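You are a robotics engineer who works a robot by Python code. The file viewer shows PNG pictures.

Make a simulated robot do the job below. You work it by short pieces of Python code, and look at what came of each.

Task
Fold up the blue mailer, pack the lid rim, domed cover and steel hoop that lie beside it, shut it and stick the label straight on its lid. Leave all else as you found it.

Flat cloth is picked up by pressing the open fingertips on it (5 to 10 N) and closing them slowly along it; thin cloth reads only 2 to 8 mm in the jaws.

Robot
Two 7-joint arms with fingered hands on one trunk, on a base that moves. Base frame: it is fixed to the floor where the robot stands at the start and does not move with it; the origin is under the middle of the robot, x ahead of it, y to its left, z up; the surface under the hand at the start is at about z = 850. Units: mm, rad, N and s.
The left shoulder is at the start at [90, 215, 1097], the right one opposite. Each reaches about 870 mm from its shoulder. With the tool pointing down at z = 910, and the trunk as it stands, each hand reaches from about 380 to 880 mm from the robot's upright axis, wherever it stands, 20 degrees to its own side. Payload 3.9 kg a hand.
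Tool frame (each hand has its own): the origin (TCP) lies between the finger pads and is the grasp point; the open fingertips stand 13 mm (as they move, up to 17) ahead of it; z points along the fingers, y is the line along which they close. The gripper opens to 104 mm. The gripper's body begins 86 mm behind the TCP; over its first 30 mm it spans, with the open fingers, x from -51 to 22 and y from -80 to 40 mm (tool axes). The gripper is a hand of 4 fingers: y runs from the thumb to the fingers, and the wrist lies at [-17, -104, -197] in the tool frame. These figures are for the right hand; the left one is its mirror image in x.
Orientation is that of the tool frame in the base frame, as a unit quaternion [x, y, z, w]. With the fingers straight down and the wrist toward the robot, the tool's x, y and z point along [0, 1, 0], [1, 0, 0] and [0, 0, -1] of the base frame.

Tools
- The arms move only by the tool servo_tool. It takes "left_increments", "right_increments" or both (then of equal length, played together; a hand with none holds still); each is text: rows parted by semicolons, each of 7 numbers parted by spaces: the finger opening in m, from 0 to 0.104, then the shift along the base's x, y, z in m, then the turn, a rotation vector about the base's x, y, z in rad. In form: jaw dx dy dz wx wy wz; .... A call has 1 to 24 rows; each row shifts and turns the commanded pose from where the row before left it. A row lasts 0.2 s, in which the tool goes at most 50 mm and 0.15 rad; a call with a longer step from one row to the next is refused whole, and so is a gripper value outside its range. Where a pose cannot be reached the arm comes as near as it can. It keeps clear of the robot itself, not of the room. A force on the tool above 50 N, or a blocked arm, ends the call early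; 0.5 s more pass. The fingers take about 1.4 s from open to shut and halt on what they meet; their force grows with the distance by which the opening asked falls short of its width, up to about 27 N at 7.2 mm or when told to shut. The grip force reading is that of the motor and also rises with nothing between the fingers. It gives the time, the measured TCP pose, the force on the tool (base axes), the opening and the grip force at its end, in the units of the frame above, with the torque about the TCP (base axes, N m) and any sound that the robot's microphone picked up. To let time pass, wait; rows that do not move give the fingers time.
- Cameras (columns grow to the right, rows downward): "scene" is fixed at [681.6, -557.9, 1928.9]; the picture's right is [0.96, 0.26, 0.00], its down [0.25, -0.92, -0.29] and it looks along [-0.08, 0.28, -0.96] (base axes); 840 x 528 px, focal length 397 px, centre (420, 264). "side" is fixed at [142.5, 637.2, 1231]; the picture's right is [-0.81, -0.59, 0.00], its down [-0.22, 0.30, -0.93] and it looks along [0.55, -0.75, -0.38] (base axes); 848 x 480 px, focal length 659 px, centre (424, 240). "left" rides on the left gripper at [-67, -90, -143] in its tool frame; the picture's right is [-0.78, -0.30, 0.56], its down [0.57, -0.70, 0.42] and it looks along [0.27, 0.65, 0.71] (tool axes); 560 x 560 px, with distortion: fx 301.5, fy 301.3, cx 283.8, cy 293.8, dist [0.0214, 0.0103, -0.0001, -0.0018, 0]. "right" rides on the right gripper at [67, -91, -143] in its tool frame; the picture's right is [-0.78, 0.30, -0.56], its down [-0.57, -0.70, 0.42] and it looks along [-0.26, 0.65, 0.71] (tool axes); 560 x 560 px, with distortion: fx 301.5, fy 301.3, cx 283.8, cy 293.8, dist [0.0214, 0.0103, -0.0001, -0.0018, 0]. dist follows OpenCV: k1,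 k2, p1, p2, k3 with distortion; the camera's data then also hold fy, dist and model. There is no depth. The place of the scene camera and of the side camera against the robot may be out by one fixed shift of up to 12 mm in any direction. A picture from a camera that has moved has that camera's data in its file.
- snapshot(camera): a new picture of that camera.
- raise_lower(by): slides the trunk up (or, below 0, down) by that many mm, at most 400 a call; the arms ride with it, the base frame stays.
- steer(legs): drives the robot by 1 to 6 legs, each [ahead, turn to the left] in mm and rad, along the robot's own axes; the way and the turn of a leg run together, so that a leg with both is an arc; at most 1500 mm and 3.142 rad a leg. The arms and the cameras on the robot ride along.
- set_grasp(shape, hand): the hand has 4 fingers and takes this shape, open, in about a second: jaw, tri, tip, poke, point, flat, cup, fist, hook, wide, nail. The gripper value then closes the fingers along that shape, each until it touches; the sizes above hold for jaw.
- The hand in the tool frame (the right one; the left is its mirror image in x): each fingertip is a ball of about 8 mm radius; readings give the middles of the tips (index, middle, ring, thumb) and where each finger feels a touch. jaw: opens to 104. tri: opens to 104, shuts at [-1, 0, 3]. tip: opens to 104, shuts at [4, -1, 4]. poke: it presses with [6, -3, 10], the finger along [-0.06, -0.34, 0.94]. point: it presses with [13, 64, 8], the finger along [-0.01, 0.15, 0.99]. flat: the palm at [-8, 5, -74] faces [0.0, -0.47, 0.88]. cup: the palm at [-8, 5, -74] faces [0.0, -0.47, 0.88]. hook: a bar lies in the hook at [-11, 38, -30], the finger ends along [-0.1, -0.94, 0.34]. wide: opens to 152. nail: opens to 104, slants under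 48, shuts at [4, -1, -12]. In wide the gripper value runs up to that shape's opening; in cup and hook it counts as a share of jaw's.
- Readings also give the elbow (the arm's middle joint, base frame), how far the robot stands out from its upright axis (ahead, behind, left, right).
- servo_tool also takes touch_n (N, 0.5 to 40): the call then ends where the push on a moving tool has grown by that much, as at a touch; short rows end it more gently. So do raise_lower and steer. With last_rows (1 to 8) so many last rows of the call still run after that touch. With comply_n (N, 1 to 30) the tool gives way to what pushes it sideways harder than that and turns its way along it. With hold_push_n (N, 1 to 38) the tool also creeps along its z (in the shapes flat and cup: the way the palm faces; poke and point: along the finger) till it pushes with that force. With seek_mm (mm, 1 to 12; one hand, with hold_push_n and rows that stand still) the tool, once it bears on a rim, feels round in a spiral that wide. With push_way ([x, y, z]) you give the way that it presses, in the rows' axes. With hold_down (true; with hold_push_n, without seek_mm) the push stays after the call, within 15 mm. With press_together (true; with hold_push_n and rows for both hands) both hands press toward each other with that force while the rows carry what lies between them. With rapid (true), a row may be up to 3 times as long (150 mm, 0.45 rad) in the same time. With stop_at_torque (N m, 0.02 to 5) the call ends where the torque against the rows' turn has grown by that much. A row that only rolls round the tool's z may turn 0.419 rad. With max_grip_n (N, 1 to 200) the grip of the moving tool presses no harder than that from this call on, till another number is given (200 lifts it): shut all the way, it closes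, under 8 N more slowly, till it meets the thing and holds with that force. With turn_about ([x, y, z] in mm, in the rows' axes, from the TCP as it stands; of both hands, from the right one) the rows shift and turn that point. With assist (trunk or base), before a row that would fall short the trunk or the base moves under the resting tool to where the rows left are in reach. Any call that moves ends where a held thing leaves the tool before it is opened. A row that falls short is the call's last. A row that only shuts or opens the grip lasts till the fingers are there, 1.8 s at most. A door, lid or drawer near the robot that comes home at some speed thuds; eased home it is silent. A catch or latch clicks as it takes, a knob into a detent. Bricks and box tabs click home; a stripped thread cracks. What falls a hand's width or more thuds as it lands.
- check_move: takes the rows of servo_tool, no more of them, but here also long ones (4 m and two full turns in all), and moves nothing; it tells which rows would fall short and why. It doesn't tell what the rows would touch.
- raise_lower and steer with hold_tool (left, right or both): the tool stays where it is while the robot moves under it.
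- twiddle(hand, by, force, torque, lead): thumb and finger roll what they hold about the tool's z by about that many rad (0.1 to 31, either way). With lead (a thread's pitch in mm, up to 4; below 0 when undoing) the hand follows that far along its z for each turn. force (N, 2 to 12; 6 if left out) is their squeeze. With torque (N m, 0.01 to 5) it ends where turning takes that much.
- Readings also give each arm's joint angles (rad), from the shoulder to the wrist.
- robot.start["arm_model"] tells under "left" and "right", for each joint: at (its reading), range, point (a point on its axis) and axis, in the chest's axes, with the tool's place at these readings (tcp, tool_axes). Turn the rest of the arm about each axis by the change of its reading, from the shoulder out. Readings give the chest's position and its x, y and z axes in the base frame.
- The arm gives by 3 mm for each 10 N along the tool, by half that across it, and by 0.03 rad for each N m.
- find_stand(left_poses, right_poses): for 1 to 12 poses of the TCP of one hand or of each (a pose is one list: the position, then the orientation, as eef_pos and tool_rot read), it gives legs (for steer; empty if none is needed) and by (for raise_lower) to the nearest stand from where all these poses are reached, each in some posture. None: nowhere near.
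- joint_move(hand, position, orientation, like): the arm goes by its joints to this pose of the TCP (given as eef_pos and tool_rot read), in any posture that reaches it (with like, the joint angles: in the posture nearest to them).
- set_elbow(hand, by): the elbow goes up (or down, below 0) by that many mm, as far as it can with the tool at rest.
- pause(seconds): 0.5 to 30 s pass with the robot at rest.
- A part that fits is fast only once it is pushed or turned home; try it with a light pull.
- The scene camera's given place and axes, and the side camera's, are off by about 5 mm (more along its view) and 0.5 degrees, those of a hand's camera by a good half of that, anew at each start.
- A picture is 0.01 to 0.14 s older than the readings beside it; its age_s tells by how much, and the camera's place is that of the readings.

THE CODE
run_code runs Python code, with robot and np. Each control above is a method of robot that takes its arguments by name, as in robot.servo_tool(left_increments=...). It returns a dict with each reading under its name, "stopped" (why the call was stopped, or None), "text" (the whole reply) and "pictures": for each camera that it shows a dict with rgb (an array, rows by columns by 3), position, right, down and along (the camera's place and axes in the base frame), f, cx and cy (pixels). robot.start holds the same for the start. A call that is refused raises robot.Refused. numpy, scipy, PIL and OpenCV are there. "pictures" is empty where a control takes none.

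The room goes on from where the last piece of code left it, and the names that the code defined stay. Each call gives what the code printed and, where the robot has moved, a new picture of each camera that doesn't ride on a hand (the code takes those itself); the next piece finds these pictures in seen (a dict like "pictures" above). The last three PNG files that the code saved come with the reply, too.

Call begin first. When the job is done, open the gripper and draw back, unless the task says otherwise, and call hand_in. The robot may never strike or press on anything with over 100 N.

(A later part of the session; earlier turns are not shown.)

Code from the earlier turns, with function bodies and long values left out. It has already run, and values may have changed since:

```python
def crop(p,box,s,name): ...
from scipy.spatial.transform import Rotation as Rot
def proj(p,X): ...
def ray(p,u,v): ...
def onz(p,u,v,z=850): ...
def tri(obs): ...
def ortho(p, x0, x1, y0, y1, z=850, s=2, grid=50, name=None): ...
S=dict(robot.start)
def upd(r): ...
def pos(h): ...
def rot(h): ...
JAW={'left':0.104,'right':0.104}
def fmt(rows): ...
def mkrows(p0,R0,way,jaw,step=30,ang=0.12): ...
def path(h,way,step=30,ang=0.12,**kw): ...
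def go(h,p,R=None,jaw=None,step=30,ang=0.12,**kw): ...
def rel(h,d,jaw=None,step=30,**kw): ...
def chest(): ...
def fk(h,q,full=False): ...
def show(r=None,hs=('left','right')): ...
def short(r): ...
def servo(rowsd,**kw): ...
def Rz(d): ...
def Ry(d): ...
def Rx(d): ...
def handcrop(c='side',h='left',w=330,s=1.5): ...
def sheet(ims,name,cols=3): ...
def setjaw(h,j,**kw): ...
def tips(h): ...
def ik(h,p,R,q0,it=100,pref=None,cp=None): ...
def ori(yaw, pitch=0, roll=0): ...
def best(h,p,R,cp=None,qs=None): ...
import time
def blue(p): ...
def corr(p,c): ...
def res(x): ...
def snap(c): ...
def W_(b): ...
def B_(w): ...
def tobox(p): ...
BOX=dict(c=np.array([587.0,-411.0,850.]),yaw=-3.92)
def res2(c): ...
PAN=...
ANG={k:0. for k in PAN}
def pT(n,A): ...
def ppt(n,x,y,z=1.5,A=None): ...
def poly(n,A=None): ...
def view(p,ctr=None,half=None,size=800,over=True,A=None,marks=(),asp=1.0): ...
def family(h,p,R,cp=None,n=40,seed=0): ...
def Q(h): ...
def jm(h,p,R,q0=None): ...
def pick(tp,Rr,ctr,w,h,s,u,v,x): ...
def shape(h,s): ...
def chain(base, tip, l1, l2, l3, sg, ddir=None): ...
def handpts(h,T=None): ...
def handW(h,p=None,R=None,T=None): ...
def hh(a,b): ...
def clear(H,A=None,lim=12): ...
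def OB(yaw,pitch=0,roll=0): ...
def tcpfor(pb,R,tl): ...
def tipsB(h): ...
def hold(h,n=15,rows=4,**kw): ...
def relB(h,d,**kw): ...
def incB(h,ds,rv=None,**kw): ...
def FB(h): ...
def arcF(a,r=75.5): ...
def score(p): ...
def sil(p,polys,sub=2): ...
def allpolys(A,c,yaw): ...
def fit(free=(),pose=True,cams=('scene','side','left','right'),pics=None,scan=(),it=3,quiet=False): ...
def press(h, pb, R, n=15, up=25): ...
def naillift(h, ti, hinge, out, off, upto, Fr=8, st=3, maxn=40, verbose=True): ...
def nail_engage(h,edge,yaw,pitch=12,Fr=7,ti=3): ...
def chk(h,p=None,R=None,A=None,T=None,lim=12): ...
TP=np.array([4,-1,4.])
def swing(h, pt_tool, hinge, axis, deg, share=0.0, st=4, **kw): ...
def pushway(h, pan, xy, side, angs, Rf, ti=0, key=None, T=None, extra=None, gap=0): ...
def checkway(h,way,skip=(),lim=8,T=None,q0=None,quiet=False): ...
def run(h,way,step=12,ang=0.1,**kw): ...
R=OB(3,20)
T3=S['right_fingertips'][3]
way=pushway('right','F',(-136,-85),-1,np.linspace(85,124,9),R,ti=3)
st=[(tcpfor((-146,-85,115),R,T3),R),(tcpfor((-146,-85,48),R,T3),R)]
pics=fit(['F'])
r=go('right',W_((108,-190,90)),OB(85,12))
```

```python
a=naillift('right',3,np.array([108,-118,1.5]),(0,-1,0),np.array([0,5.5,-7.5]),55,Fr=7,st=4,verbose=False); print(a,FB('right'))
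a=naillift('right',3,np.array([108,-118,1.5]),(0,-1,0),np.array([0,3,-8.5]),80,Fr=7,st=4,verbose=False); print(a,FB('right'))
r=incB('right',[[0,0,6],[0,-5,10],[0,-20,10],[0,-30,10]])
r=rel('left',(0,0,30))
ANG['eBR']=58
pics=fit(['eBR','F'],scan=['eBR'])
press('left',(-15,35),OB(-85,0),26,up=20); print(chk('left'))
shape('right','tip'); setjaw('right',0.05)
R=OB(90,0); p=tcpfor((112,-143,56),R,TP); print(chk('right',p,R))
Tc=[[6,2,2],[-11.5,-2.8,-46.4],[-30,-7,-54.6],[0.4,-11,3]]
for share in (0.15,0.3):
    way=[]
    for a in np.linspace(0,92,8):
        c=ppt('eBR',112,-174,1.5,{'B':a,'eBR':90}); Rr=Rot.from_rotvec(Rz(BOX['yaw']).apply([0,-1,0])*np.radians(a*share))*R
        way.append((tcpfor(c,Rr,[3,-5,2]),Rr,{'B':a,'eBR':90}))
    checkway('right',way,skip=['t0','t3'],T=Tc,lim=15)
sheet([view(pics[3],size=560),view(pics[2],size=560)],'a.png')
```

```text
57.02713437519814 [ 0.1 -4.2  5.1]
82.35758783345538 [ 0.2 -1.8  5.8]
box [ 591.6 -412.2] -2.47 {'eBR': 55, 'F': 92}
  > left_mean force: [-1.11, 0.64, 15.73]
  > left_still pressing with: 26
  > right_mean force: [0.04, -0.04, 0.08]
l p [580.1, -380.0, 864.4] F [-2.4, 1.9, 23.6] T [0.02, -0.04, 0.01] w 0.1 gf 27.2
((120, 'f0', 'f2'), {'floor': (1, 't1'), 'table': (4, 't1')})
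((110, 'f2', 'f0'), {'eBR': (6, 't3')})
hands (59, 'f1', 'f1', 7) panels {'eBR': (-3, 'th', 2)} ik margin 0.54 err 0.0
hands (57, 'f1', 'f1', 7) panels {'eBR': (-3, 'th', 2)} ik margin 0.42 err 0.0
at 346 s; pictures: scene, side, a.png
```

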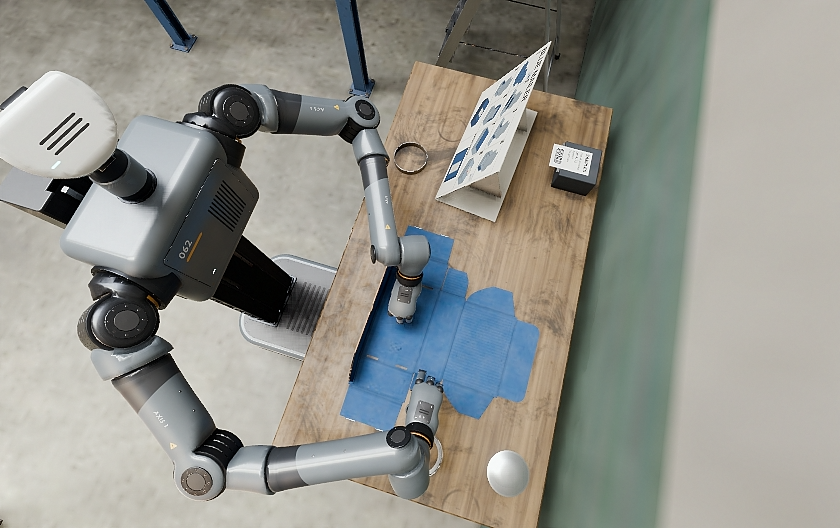

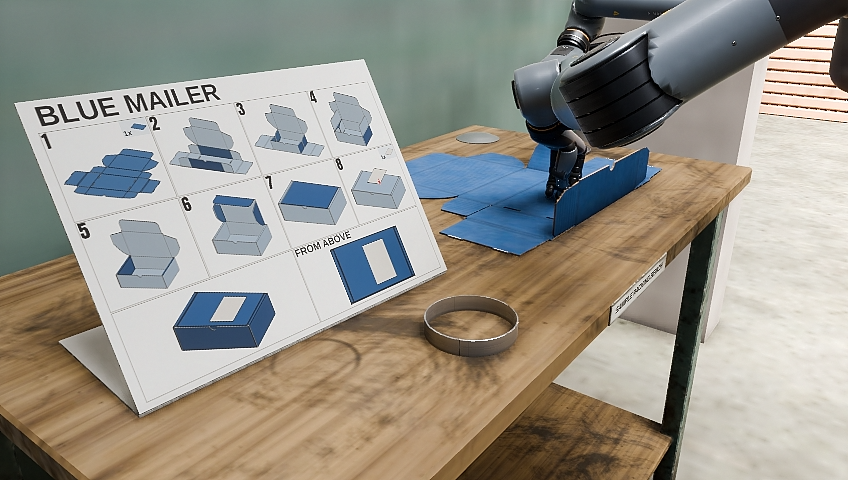

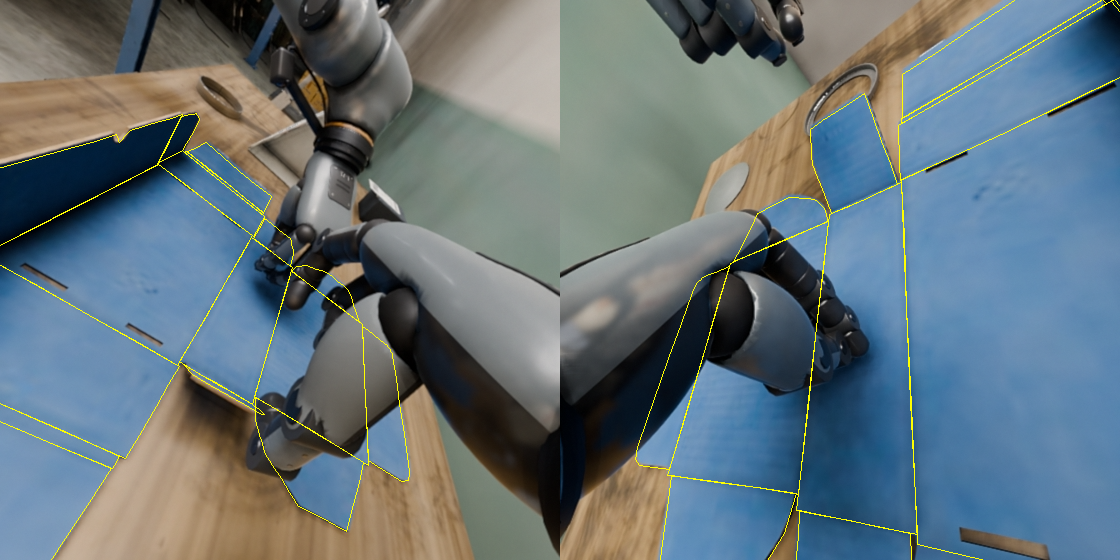

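```python
print(clear(handW('left'),{'B':92},25))
R=OB(90,0); p=tcpfor((112,-147,56),R,TP)
r=path('right',[(p+[0,0,50],R),(p,R)]); show(r,('right',))
r=go('right',tcpfor((112,-115,56),R,TP),R,step=10)
r=setjaw('right',0.0,max_grip_n=14); show(r,('right',)); print(tipsB('right'))
pt=np.mean([S['right_fingertips'][0],S['right_fingertips'][3]],0)
if S['right_grip_width']>1.5:
  for k in range(4):
    r=swing('right',pt,(76.5,0,1.5),(0,-1,0),15,0.2,st=2.5); print(FB('right'),S['right_wrist_torque'],B_(pos('right')+rot('right').apply(pt)).round(1),S['right_grip_width'],FB('left'))
    if short(r): show(r); break
ANG['B']=55;ANG['eBR']=85
pics=fit(['B','lid','eBR'],scan=['B'])
sheet([view(pics[3],size=560),view(pics[2],size=560),view(pics[1],(50,0,80),300,size=560)],'a.png')
```

```text
{'floor': (1, 't1'), 'wL': (21, 'wrist'), 'table': (4, 't1')}
  > left_still pressing with: 26
r p [701.2, -562.0, 908.9] F [-0.5, -0.8, -0.3] T [-0.01, -0.02, 0.02] w 48.7 gf 0.1
  > left_mean force: [-1.77, 0.97, 24.87]
  > left_still pressing with: 26
  > right_mean force: [-0.06, -0.41, 0.38]
  > right_touch: [[5.9, -11.0, 1.8], -, -, [0.1, -13.7, 1.1]]
r p [703.2, -532.0, 912.1] F [-1.4, -2.1, 3.5] T [-0.04, 0.02, -0.11] w 0.3 gf 13.6
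[[ 110.6 -121.2   61.9]
 [ 127.3 -117.7  117.3]
 [ 146.2 -120.9  124.2]
 [ 116.  -135.7   59.8]]
box [ 590.6 -410.6] -2.47 {'B': 0, 'lid': -1, 'eBR': 81}
at 352 s; pictures: scene, side, a.png
```

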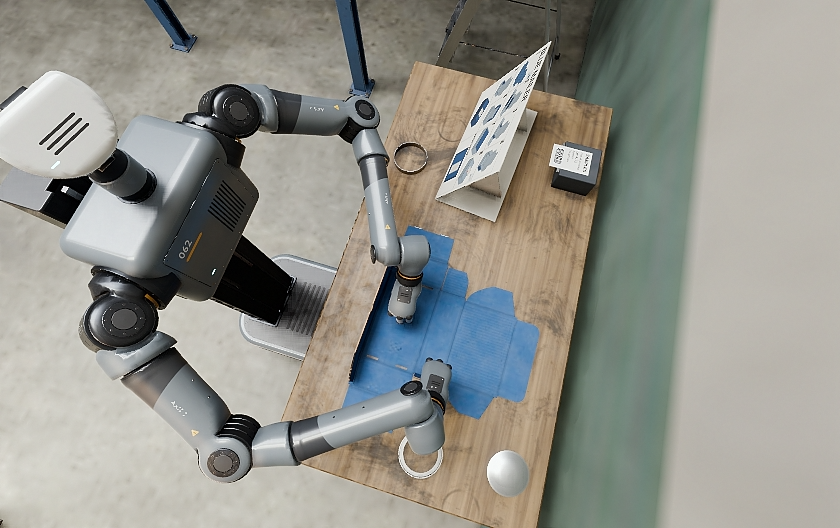

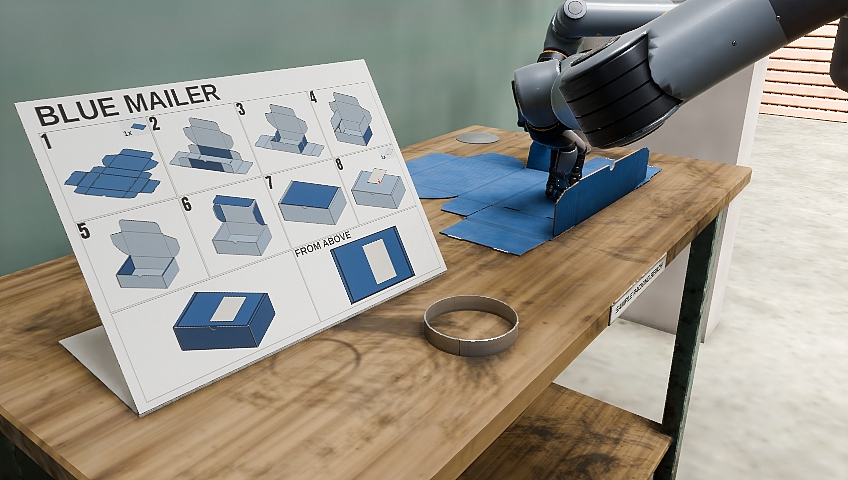

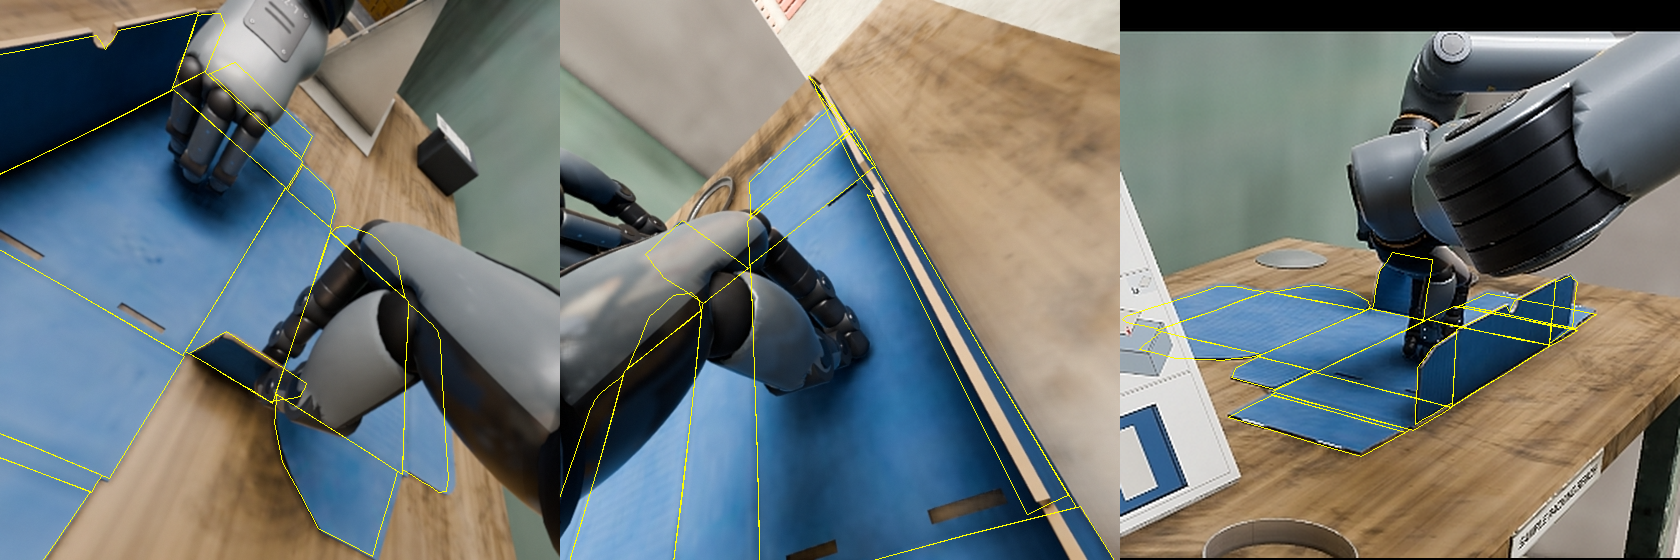

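```python
ANG['F']=89; ANG['lid']=0
for k in range(4):
    r=swing('right',pt,(76.5,0,1.5),(0,-1,0),15,0.2,st=2.5); print(FB('right'),S['right_wrist_torque'],B_(pos('right')+rot('right').apply(pt)).round(1),S['right_grip_width'],FB('left'))
    if short(r): show(r); break
ANG['B']=55;ANG['eBR']=85
pics=fit(['B','lid','eBR'],scan=['B'])
sheet([view(pics[3],size=560),view(pics[2],size=560),view(pics[1],(50,0,80),300,size=560)],'a.png')
```

```text
[ 5.2 -0.2  0.8] [-0.02, -0.07, 0.0] [  99.7 -130.4   67.8] 0.0 [-2.3  1.1 24.7]
[ 5.7 -0.9 -0.3] [0.01, -0.07, -0.03] [  83.8 -131.8   72.4] 0.0 [-2.7  0.2 26.5]
[5.9 0.1 1.2] [0.01, -0.03, 0.0] [  63.5 -131.2   71.9] 0.0 [-2.9  0.9 25.4]
[ 5.  -0.8  1.3] [0.04, -0.04, 0.0] [  46.2 -131.9   66.4] 4.0 [-3.2  1.1 24.8]
box [ 591.5 -410.6] -2.32 {'B': 55, 'lid': 1, 'eBR': 82}
at 358 s; pictures: scene, side, a.png
```

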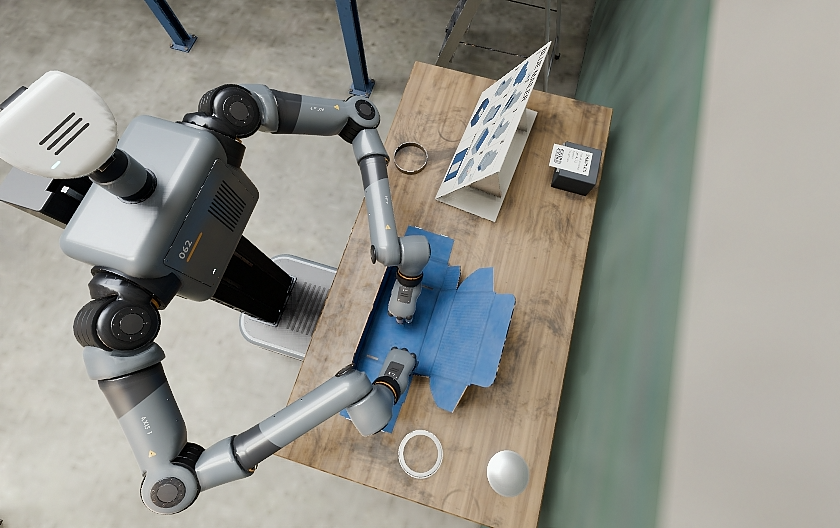

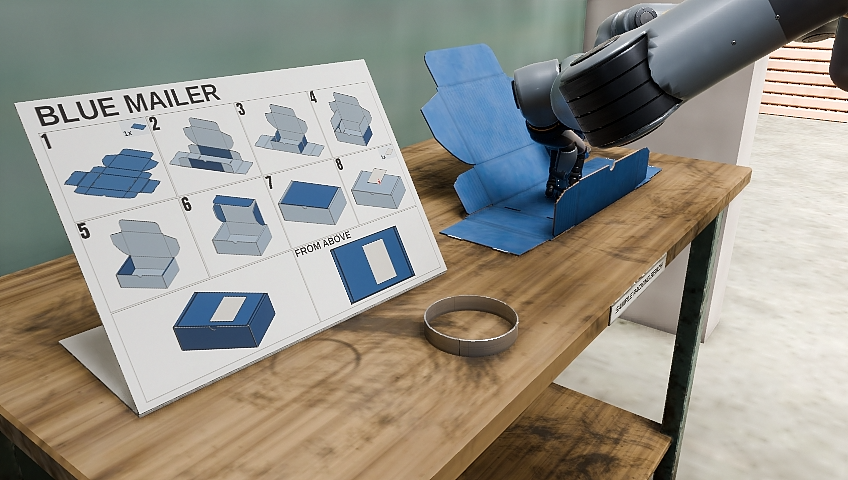

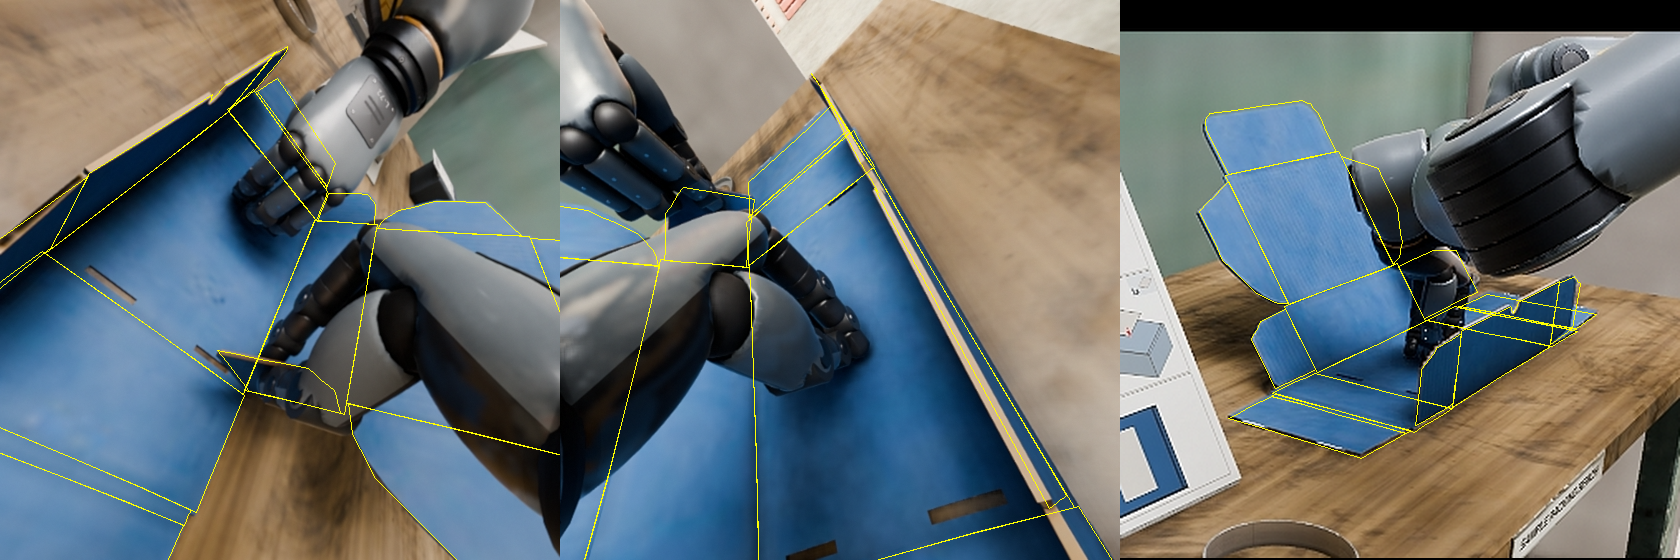

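```python
for k in range(3):
    r=swing('right',pt,(76.5,0,1.5),(0,-1,0),11.5,0.25,st=2.5); print(FB('right'),B_(pos('right')+rot('right').apply(pt)).round(1),S['right_grip_width'],FB('left'))
    if short(r): show(r); break
ANG['B']=88; fit(['B','lid'],it=2)
r=swing('right',pt,(76.5,0,1.5),(0,-1,0),-30,0.0,st=2.5); print(FB('right'))
setjaw('right',0.045,max_grip_n=200)
r=relB('right',(-25,-5,45),step=15)
ANG['B']=56; ANG['eBR']=60
pics=fit(['B','lid','eBR','tuck'],scan=['B'])
sheet([view(pics[3],size=560),view(pics[2],size=560),view(pics[1],(50,0,80),300,size=560)],'a.png')
```

```text
[ 4.1 -0.3  2.2] [  32.5 -131.4   59.3] 0.0 [-2.9  1.2 24.7]
[ 3.8 -0.6  2.5] [  21.3 -130.4   49.9] 0.0 [-2.1  0.3 25. ]
[ 2.6 -1.3  3.5] [  11.8 -130.4   37.2] 0.0 [-2.6  1.2 25.3]
box [ 590.5 -411.6] -2.32 {'B': 90, 'lid': -2}
[-0.8 -0.9 -0.5]
box [ 590.5 -410.4] -2.47 {'B': 50, 'lid': -2, 'eBR': 61, 'tuck': 5}
at 368 s; pictures: scene, side, a.png
```

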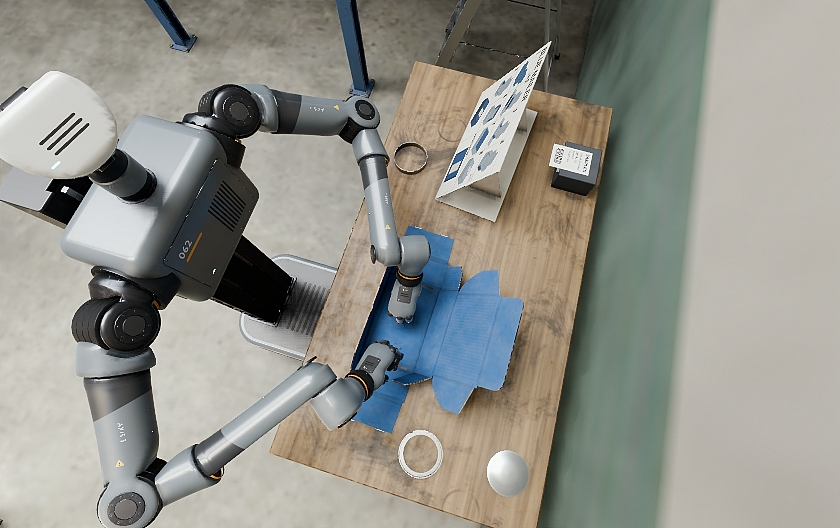

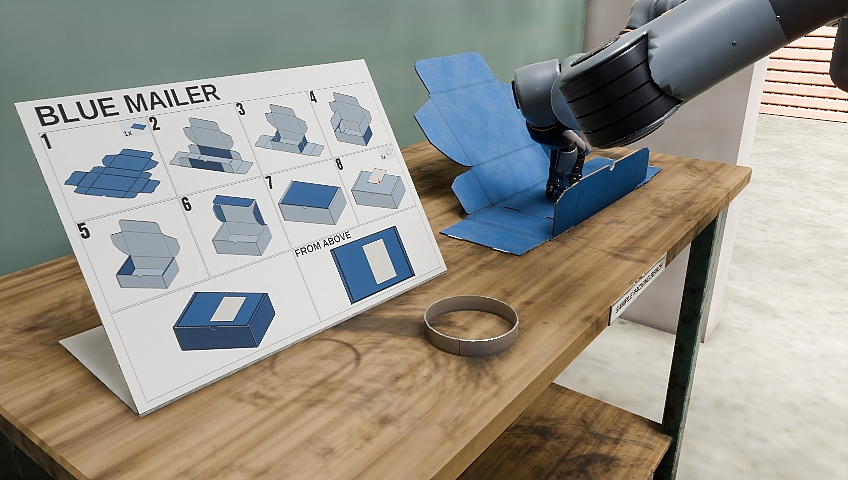

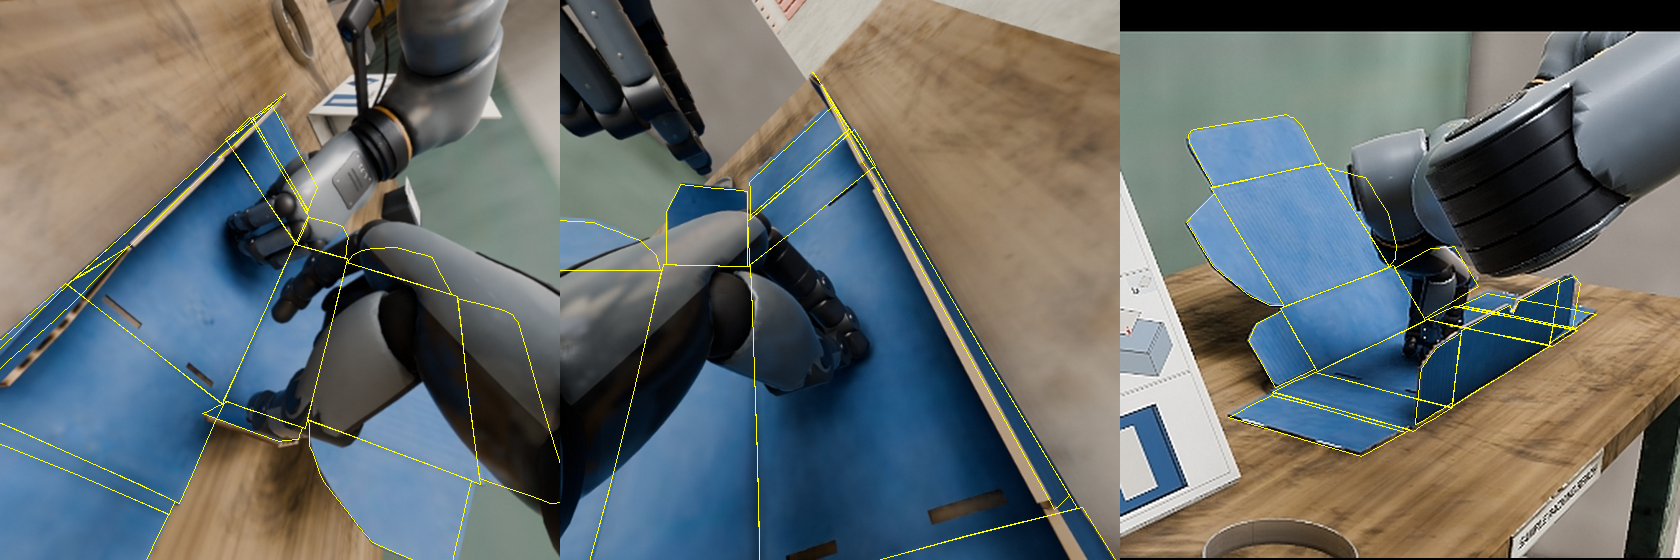

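```python
ANG['tuck']=2
r=relB('right',(-10,-10,30),step=15)
shape('right','point'); print(S['right_fingertips'])
for yaw,pi in((45,0),(30,10),(60,10),(10,10)):
    way=pushway('right','eBR',(104,-176),1,np.linspace(61,-8,7),OB(yaw,pi))
    print(yaw,pi); checkway('right',way,skip=['t0'])
```

```text
[[12.9, 64.8, -0.1], [-11.3, -6.6, -50.3], [-29.9, -10.8, -55.5], [20.4, 30.1, -26.3]]
45 0
hands (124, 'f2', 'f0', 0) panels {'eBR': (4, 'f0', 0)} ik margin 0.41 err 0.0
30 10
hands (125, 'f2', 'f0', 0) panels {'eBR': (3, 'f0', 0)} ik margin 0.33 err 0.0
60 10
hands (126, 'f2', 'f0', 0) panels {'eBR': (3, 'f0', 0)} ik margin 0.58 err 0.0
10 10
hands (118, 'f1', 't3', 0) panels {'eBR': (4, 'f0', 0)} ik margin 0.30 err 0.0
at 371 s; pictures: scene, side
```

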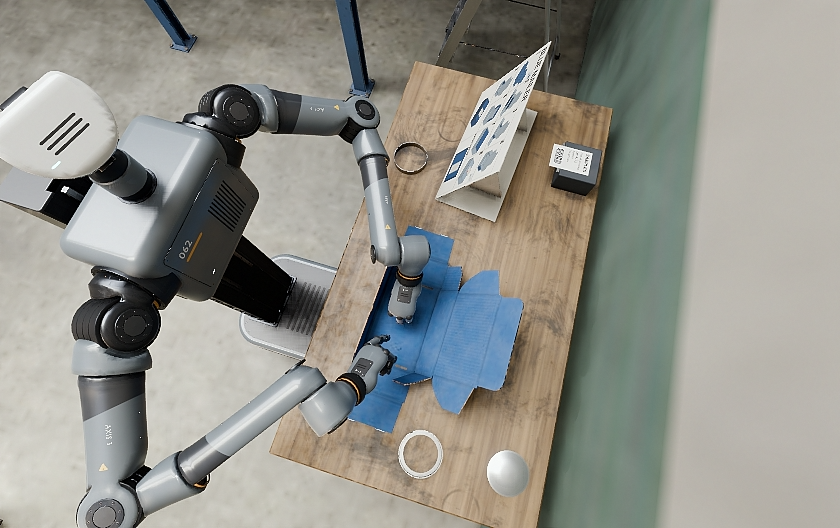

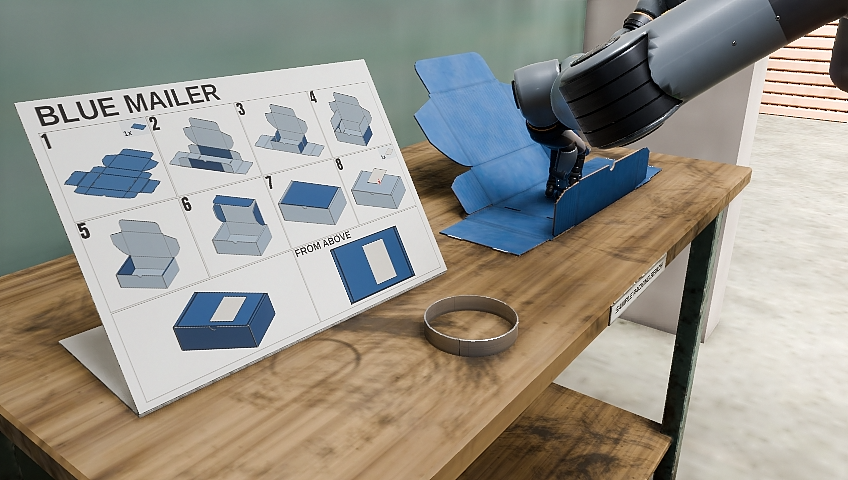

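```python
R=OB(45,0)
way=pushway('right','eBR',(100,-176),1,np.r_[80,np.linspace(61,-12,11)],R)
r=path('right',[(way[0][0]+[-5,0,70],R),(way[0][0],R)]); show(r,('right',))
r=run('right',way[1:],step=8); print(FB('right'),tipsB('right')[0],r.get('right_touch'))
r=run('right',way[-2:-6:-1]+[(way[-6][0]+[-25,0,70],R)])
ANG['eBR']=8
pics=fit(['B','lid','eBR'],scan=['eBR'])
sheet([view(pics[3],size=560),view(pics[0],(50,0,80),300,size=560),view(pics[1],(50,0,80),300,size=560)],'a.png')
```

```text
> left_still pressing with: 26
r p [594.0, -585.5, 906.8] F [0.6, 0.6, -0.5] T [0.01, 0.0, 0.01] w 0.0 gf 0.0
[-2.9 -0.3  2.3] [  90.  -179.1   18.1] [[9.8, 69.3, 6.7], None, None, None]
box [ 591.1 -411.3] -2.3 {'B': 36, 'lid': -4, 'eBR': 6}
at 379 s; pictures: scene, side, a.png
```

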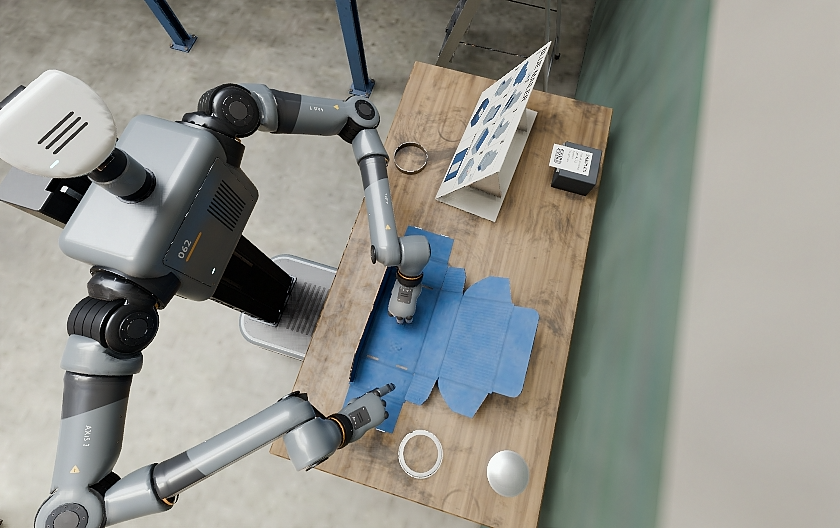

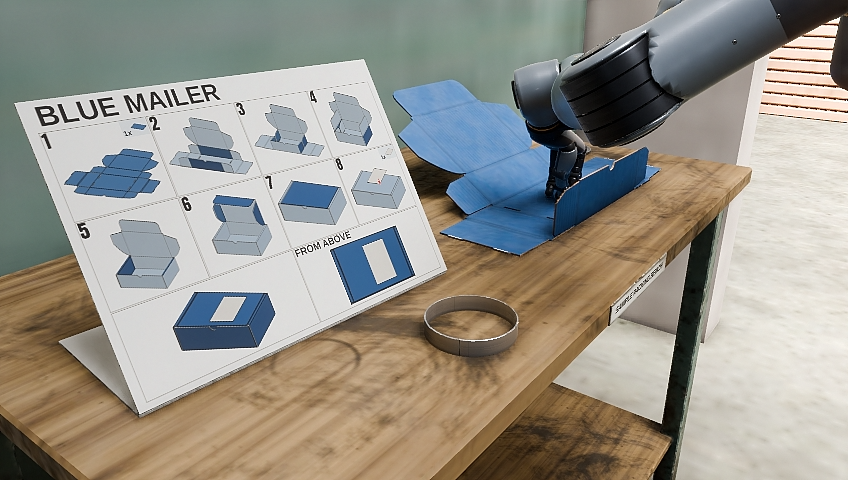

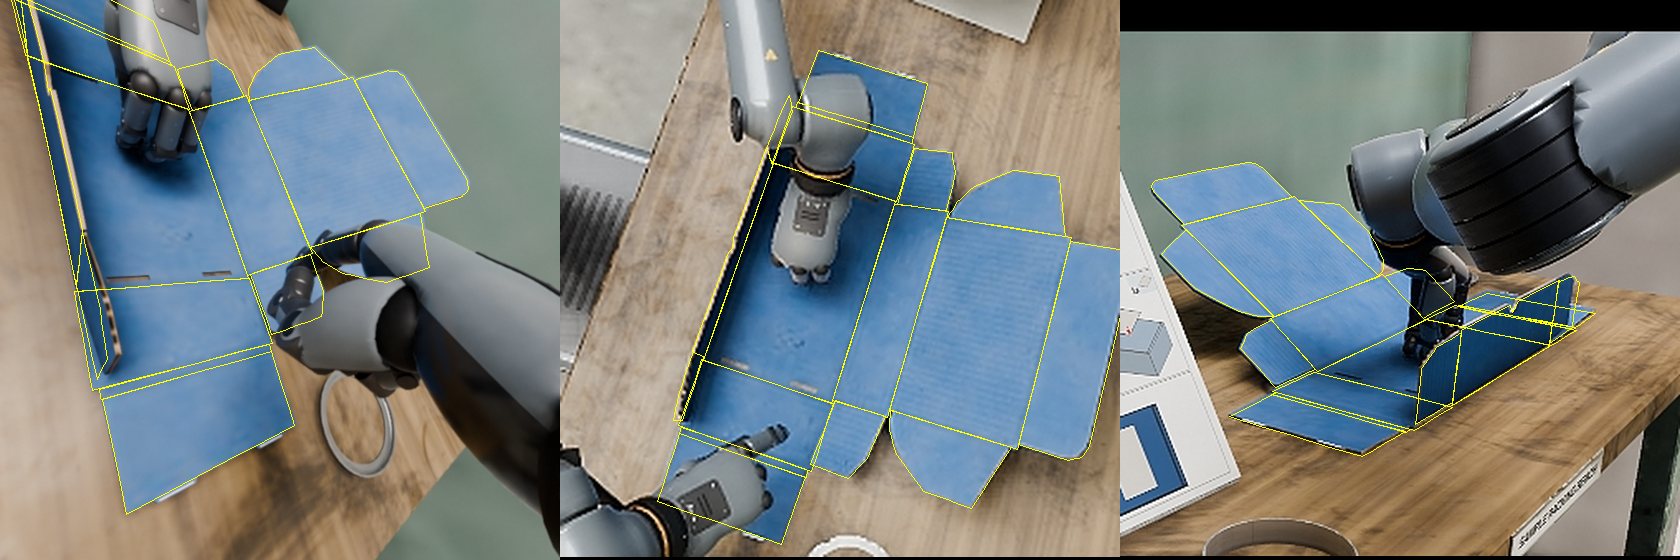

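```python
PG={n:np.array(PAN[n][3],float) for n in PAN}
def pdist(L,pg):
    a=pg;b=np.roll(pg,-1,0);ab=b-a; ap=L[:,None,:2]-a[None]
    t=np.clip((ap*ab).sum(-1)/(ab*ab).sum(-1),0,1); d=np.linalg.norm(ap-t[...,None]*ab,axis=-1).min(1)
    y=L[:,1:2];x=L[:,0:1]; cond=((a[:,1]>y)!=(b[:,1]>y))&(x<(ab[:,0]*(y-a[:,1])/(ab[:,1]+1e-9)+a[:,0]))
    d[cond.sum(1)%2==1]=0; return d
def frames(A=None):
    A={**ANG,**(A or {})}; return {n:pT(n,A) for n in PAN}
def clearF(X,rad,Fr,lim=12,nm=None,ign=()):
    out={}
    for n,(Rm,t) in Fr.items():
        if n in ign: continue
        L=(X-t)@Rm; dz=np.maximum(0,np.abs(L[:,2]-1.5)-1.5); k=np.where(dz-rad<lim)[0]
        if not len(k): continue
        d=np.hypot(pdist(L[k],PG[n]),dz[k])-rad[k]; i=d.argmin()
        if d[i]<lim: out[n]=(round(float(d[i]),1),str(nm[k[i]]) if nm is not None else '')
    d=X[:,2]-rad; i=d.argmin()
    if d[i]<lim and 'table' not in ign: out['table']=(round(float(d[i]),1),str(nm[i]) if nm is not None else '')
    return out
def clear(H,A=None,lim=12,ign=()): return clearF(B_(H[0]),H[1],frames(A),lim,H[2],ign)
def slerp(R0,R1,t): return Rot.from_rotvec((R1*R0.inv()).as_rotvec()*t)*R0
def search(h,ptsB,As,tool,rng0,rng1=None,skip=(),T=None,n=400,top=6,lim=20,ign=(),seed=0,other=True,q0=None,ikn=25):
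    rs=np.random.RandomState(seed); pts,rad,nm=handpts(h,T); k=~np.isin(nm,skip); k[1::2]&=np.isin(nm[1::2],['wrist','cam'])
    Frs=[frames(A) for A in As]; res=[]; o='left' if h=='right' else 'right'; Ho=handW(o) if other is True else other
    for i in range(n):
        a0=[rs.uniform(*r) for r in rng0]; a1=a0 if rng1 is None else [rs.uniform(*r) for r in rng1]
        R0,R1=OB(*a0),OB(*a1); m=lim; way=[]
        for j,(pb,Fr) in enumerate(zip(ptsB,Frs)):
            R=slerp(R0,R1,j/max(1,len(ptsB)-1)); p=tcpfor(pb,R,tool); way.append((p,R,As[j])); X=p+R.apply(pts[k])
            c=clearF(B_(X),rad[k],Fr,lim,None,ign); m=min([m]+[v[0] for v in c.values()])
            if Ho: m=min(m,hh((Ho[0][::2],Ho[1][::2],Ho[2][::2]),(X,rad[k],nm[k]))[0]-10)
            if m<-8: break
        if m>=-8: res.append((m,np.round(a0),np.round(a1),way))
    res.sort(key=lambda r:-r[0]); out=[]
    for m,a0,a1,way in res[:ikn]:
        q=Q(h) if q0 is None else q0; mm=9
        for w in way:
            q,e,mg,el=ik(h,w[0],w[1],q,40); mm=min(mm,mg if e<3 else -1)
            if mm<0.05: break
        if mm>=0.05: out.append((m,round(mm,2),a0,a1,way))
    out.sort(key=lambda r:-(min(r[0],lim)+20*min(r[1],0.5)))
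    for o_ in out[:top]: print('  clr',o_[0],'ik',o_[1],o_[2],o_[3])
    print('  feasible',len(res),len(out)); return out
def stB(b): 
    f=np.clip((b-36)/25,0,1); return {'B':b,'lid':-4+16*f,'wR':8*f,'eBR':4}
Bs=np.linspace(36,120,7); As=[stB(b) for b in Bs]
t0=time.time()
for xy in((205,-140),(235,-152)):
    print(xy); ptsB=[ppt('wR',*xy,-7.5,A) for A in As]
    o=search('right',ptsB,As,S['right_fingertips'][0],[(60,130),(20,90),(-30,90)],[(60,130),(10,90),(-90,60)],skip=['t0'],other=None,n=500)
print('hold'); 
for xy in((-42,106),(-35,95)):
  o=search('left',[np.array([*xy,13.])]*2,[stB(100),stB(121)],[0,0,2],[(-110,-60),(0,35),(-25,25)],skip=['t0','t1','t2','t3'],other=None,n=300,ign=('floor','SL','table'))
print(time.time()-t0)
```

```text
(205, -140)
  feasible 40 0
(235, -152)
  feasible 92 0
hold
  clr 2.8 ik 0.65 [-81.  34.   7.] [-81.  34.   7.]
  clr 2.1 ik 0.61 [-79.  31.   6.] [-79.  31.   6.]
  clr 1.8 ik 0.62 [-74.  34.   0.] [-74.  34.   0.]
  clr 1.7 ik 0.5 [-83.  21.  12.] [-83.  21.  12.]
  clr 1.2 ik 0.68 [-93.  27.  12.] [-93.  27.  12.]
  clr 0.5 ik 0.6 [-81.  31.  10.] [-81.  31.  10.]
  feasible 64 25
  clr 2.4 ik 0.54 [-81.  27.  15.] [-81.  27.  15.]
  clr 1.4 ik 0.74 [-93.  32.  18.] [-93.  32.  18.]
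  clr 1.0 ik 0.57 [-85.  27.  17.] [-85.  27.  17.]
  clr 0.7 ik 0.5 [-87.  21.  18.] [-87.  21.  18.]
  clr 0.6 ik 0.65 [-84.  31.  12.] [-84.  31.  12.]
  clr 0.2 ik 0.65 [-103.   34.   19.] [-103.   34.   19.]
  feasible 60 25
15.655532598495483
at 379 s; pictures: none, as the robot has not moved
```

```python
t0=time.time()
for xy in((205,-140),(235,-152)):
    print(xy); ptsB=[ppt('wR',*xy,-7.5,A) for A in As]
    o=search('right',ptsB,As,S['right_fingertips'][0],[(50,100),(40,100),(70,150)],[(60,120),(20,100),(20,110)],skip=['t0'],other=None,n=700,ikn=60)
print(time.time()-t0, Q('right'),S['chest position'])
```

```text
(205, -140)
  clr 1.8 ik 0.72 [ 94.  86. 127.] [63. 52. 35.]
  clr 1.7 ik 0.64 [ 92.  78. 113.] [67. 63. 77.]
  clr 1.6 ik 0.66 [ 99.  87. 112.] [64. 58. 59.]
  clr 1.1 ik 0.58 [ 88.  85. 142.] [65. 64. 73.]
  clr 0.3 ik 0.55 [ 74.  75. 150.] [74. 48. 44.]
  clr 0.2 ik 0.54 [ 98.  88. 124.] [75. 37. 35.]
  feasible 168 26
(235, -152)
  clr 6.8 ik 0.5 [ 83.  66. 142.] [ 82.  55. 100.]
  clr 6.3 ik 0.62 [ 62.  51. 130.] [92. 73. 94.]
  clr 6.9 ik 0.47 [ 76.  62. 131.] [64. 23. 58.]
  clr 6.0 ik 0.57 [ 56.  53. 129.] [72. 43. 35.]
  clr 5.9 ik 0.44 [ 52.  50. 147.] [96. 64. 93.]
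  clr 9.0 ik 0.22 [ 73.  55. 141.] [83. 23. 54.]
  feasible 427 13
31.650328159332275 [ 0.293  1.424 -0.586  2.197  1.255 -0.768  0.045] [87.3, -377.7, 1261.6]
at 379 s; pictures: none, as the robot has not moved
```

```python
def press(h,pb,R,n=15,up=25,z0=3):
    r=go(h,tcpfor((pb[0],pb[1],up+z0+10),R,[0,0,2]),R)
    if short(r): show(r,(h,))
    low=(handW(h)[0][:,2]-handW(h)[1]).min()-850
    r=rel(h,(0,0,-(low-z0-4)),step=10)
    r=rel(h,(0,0,-12),step=2,touch_n=6)
    r=hold(h,n,push_way=[0,0,-1]); show(r,(h,)); return r
r=rel('left',(0,0,30))
press('left',(-40,104),OB(-83,26,12),26,up=15); print(tipsB('left'),[clear(handW('left'),stB(b),20) for b in(100,121)])
Bs=np.linspace(36,120,15); As=[stB(b) for b in Bs]
R0,R1=OB(64,53,130),OB(85,58,80); T0=S['right_fingertips'][0]
wayB=[(tcpfor(ppt('wR',235,-152,-7.5,A),slerp(R0,R1,j/14),T0),slerp(R0,R1,j/14),A) for j,A in enumerate(As)]
checkway('right',wayB,skip=['t0'],lim=15)
for w in (wayB[0],wayB[7],wayB[-1]): print('wrist',B_(w[0]+w[1].apply([-17,-104,-197])).round())
pre=[(wayB[0][0]+Rz(BOX['yaw']).apply([-10,-90,50]),R0),(wayB[0][0]+Rz(BOX['yaw']).apply([6,-55,-9]),R0),(wayB[0][0]+Rz(BOX['yaw']).apply([6,0,-9]),R0)]
checkway('right',pre,lim=15)
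def cm(h,way):
    rows=mkrows(pos(h),rot(h),[(w[0],w[1]) for w in way],JAW[h],step=4000,ang=3.0)
    r=robot.check_move(**{h+'_increments':fmt(rows[:24])}); print(r['text'])
cm('right',pre+wayB)
```

```text
> left_mean force: [-1.09, 2.66, 18.11]
  > left_still pressing with: 26
  > left_touch: [[-6.8, -0.5, 5.3], -, -, -]
  > right_mean force: [0.04, 0.0, 0.36]
l p [553.9, -305.0, 866.0] F [-1.6, 3.6, 26.2] T [-0.08, 0.25, -0.07] w 0.1 gf 26.8
[[-48.3 103.8  12.3]
 [-29.4  98.6  18.2]
 [-11.4 103.9  23.7]
 [-38.4 103.3  18.3]] [{'floor': (1.3, 't0'), 'F': (1.5, 'f0'), 'eFL': (2.2, 'th'), 'SL': (12.0, 't0'), 'table': (4.3, 't0')}, {'floor': (1.3, 't0'), 'F': (1.5, 'f0'), 'lid': (6.8, 'f2'), 'eFL': (2.2, 'th'), 'SL': (12.0, 't0'), 'wL': (2.0, 'palm'), 'table': (4.3, 't0')}]
hands (239, 'f2', 't0', 14) panels {'wR': (6.5, 'f0', 0), 'table': (12.8, 'wrist', 0)} ik margin 0.48 err 0.0
wrist [  73. -371.   68.]
wrist [  -4. -391.  123.]
wrist [ -66. -405.   95.]
hands (312, 'f2', 'f2', 2) panels {'table': (3.8, 'wrist', 1), 'wR': (3.6, 't3', 2)} ik margin 0.42 err 5.9
every row is in reach
right fingertips at the last pose, as now bent (base frame): [[570.0, -564.0, 982.0], [535.0, -644.0, 953.0], [538.0, -650.0, 934.0], [551.0, -602.0, 985.0]]
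at 385 s; pictures: scene, side
```

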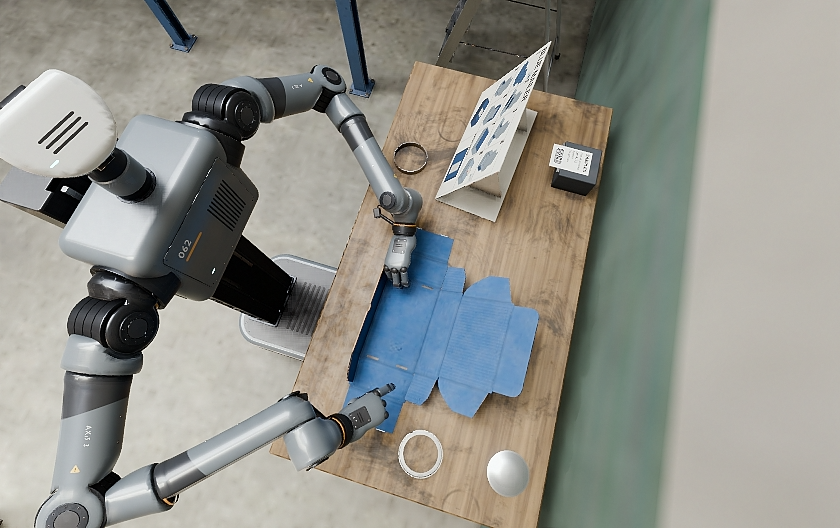

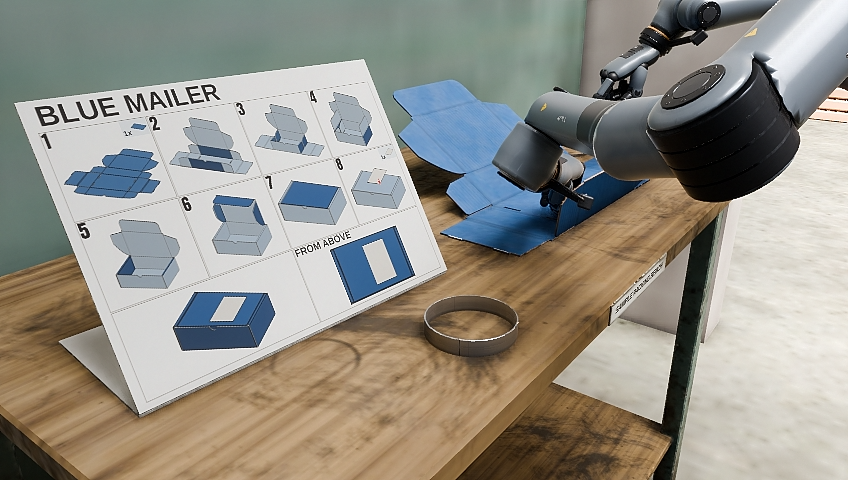

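```python
pics=fit(['F','eFL','eFR','B','lid'])
_hp=handpts
WR=[62]
def handpts(h,T=None):
    p,r,n=_hp(h,T); r=r.astype(float); r[r==55]=WR[0]; return p,r,n
WR[0]=88
Bs=np.linspace(36,120,7); As=[stB(b) for b in Bs]
ptsB=[ppt('wR',240,-153,-7.5,A) for A in As]
o=search('right',ptsB,As,S['right_fingertips'][0],[(50,90),(40,75),(90,135)],[(65,100),(35,70),(40,90)],skip=['t0'],other=None,n=500,ikn=60)
WR[0]=62
sheet([view(pics[2],size=560),view(pics[3],size=560)],'a.png')
```

```text
box [ 592.5 -411.3] -2.47 {'F': 86, 'eFL': -1, 'eFR': 5, 'B': 36, 'lid': -3}
  clr 6.9 ik 0.56 [ 80.  64. 129.] [69. 46. 75.]
  clr 6.4 ik 0.64 [ 81.  66. 131.] [68. 54. 69.]
  clr 6.4 ik 0.54 [ 69.  60. 135.] [73. 47. 53.]
  clr 5.3 ik 0.62 [ 89.  73. 123.] [69. 55. 54.]
  clr 4.6 ik 0.6 [ 77.  69. 128.] [66. 44. 57.]
  clr 4.4 ik 0.64 [ 83.  72. 127.] [71. 57. 60.]
  feasible 127 49
at 385 s; pictures: a.png
```

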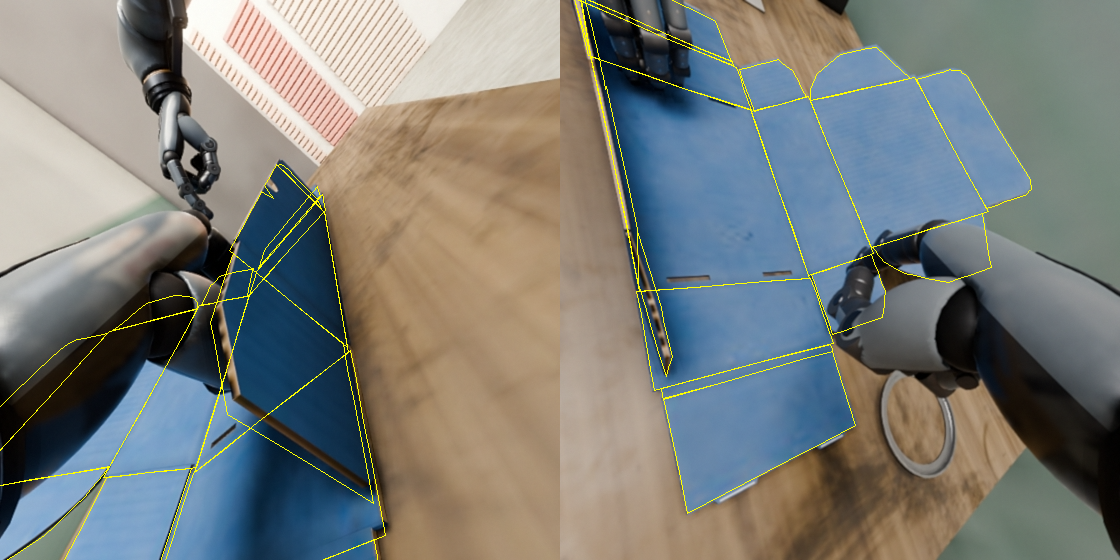

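```python
Bs=np.linspace(36,120,15); As=[stB(b) for b in Bs]
R0,R1=OB(80,64,129),OB(70,48,70)
wayB=[(tcpfor(ppt('wR',240,-153,-7.5,A),slerp(R0,R1,j/14),T0),slerp(R0,R1,j/14),A) for j,A in enumerate(As)]
checkway('right',wayB,skip=['t0'],lim=25)
def vB(d): return Rz(BOX['yaw']).apply(np.array(d,float))
pre=[(wayB[0][0]+vB([-20,-90,50]),R0),(wayB[0][0]+vB([4,-55,-4]),R0),(wayB[0][0]+vB([4,0,-6]),R0)]
checkway('right',pre,lim=25)
mid=[(pos('right')+vB([30,-80,40]),slerp(rot('right'),R0,0.3))]
cm('right',mid+pre+wayB)
r=run('right',mid+pre[:1],step=25); print(Q('right'),S['right_elbow'])
if not short(r): r=run('right',pre[1:],step=12); print(FB('right'),tipsB('right')[0])
sheet([view('right',size=560,over=False),view('left',size=560,over=False)],'a.png')
```

```text
hands (241, 'f2', 't0', 14) panels {'wR': (6.0, 'f0', 0)} ik margin 0.56 err 0.0
hands (326, 'f2', 'f2', 2) panels {'wR': (5.5, 't3', 2), 'table': (23.9, 'palm', 2)} ik margin 0.12 err 20.8
right hand would fall short: row 3, 4 (row 3: the arm is stretched; short by 31.0 mm and 0.0 rad; another posture of the arm reaches the last pose; with assist the robot looks for a place from which the rows are in reach)
right fingertips at the last pose, as now bent (base frame): [[567.0, -564.0, 985.0], [530.0, -644.0, 958.0], [535.0, -652.0, 940.0], [545.0, -600.0, 989.0]]
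[ 0.714  0.808 -0.412  0.677  2.435 -1.436  0.515] [356.4, -782.5, 1136.6]
  > left_still pressing with: 26
  > left_touch: [[-7.0, 0.4, 4.9], -, -, -]
  > right hand out of reach, approached as far as the arm can: row 4 (row 4: the arm is stretched; short by 10.0 mm and 0.0 rad)
r p [735.0, -660.6, 981.3] F [0.6, -0.2, -0.5] T [0.01, 0.01, 0.01] w 95.6 gf 0.1
[ 0.6 -0.2 -0.5] [ 208.2 -224.3  106.9]
at 391 s; pictures: scene, side, a.png
```

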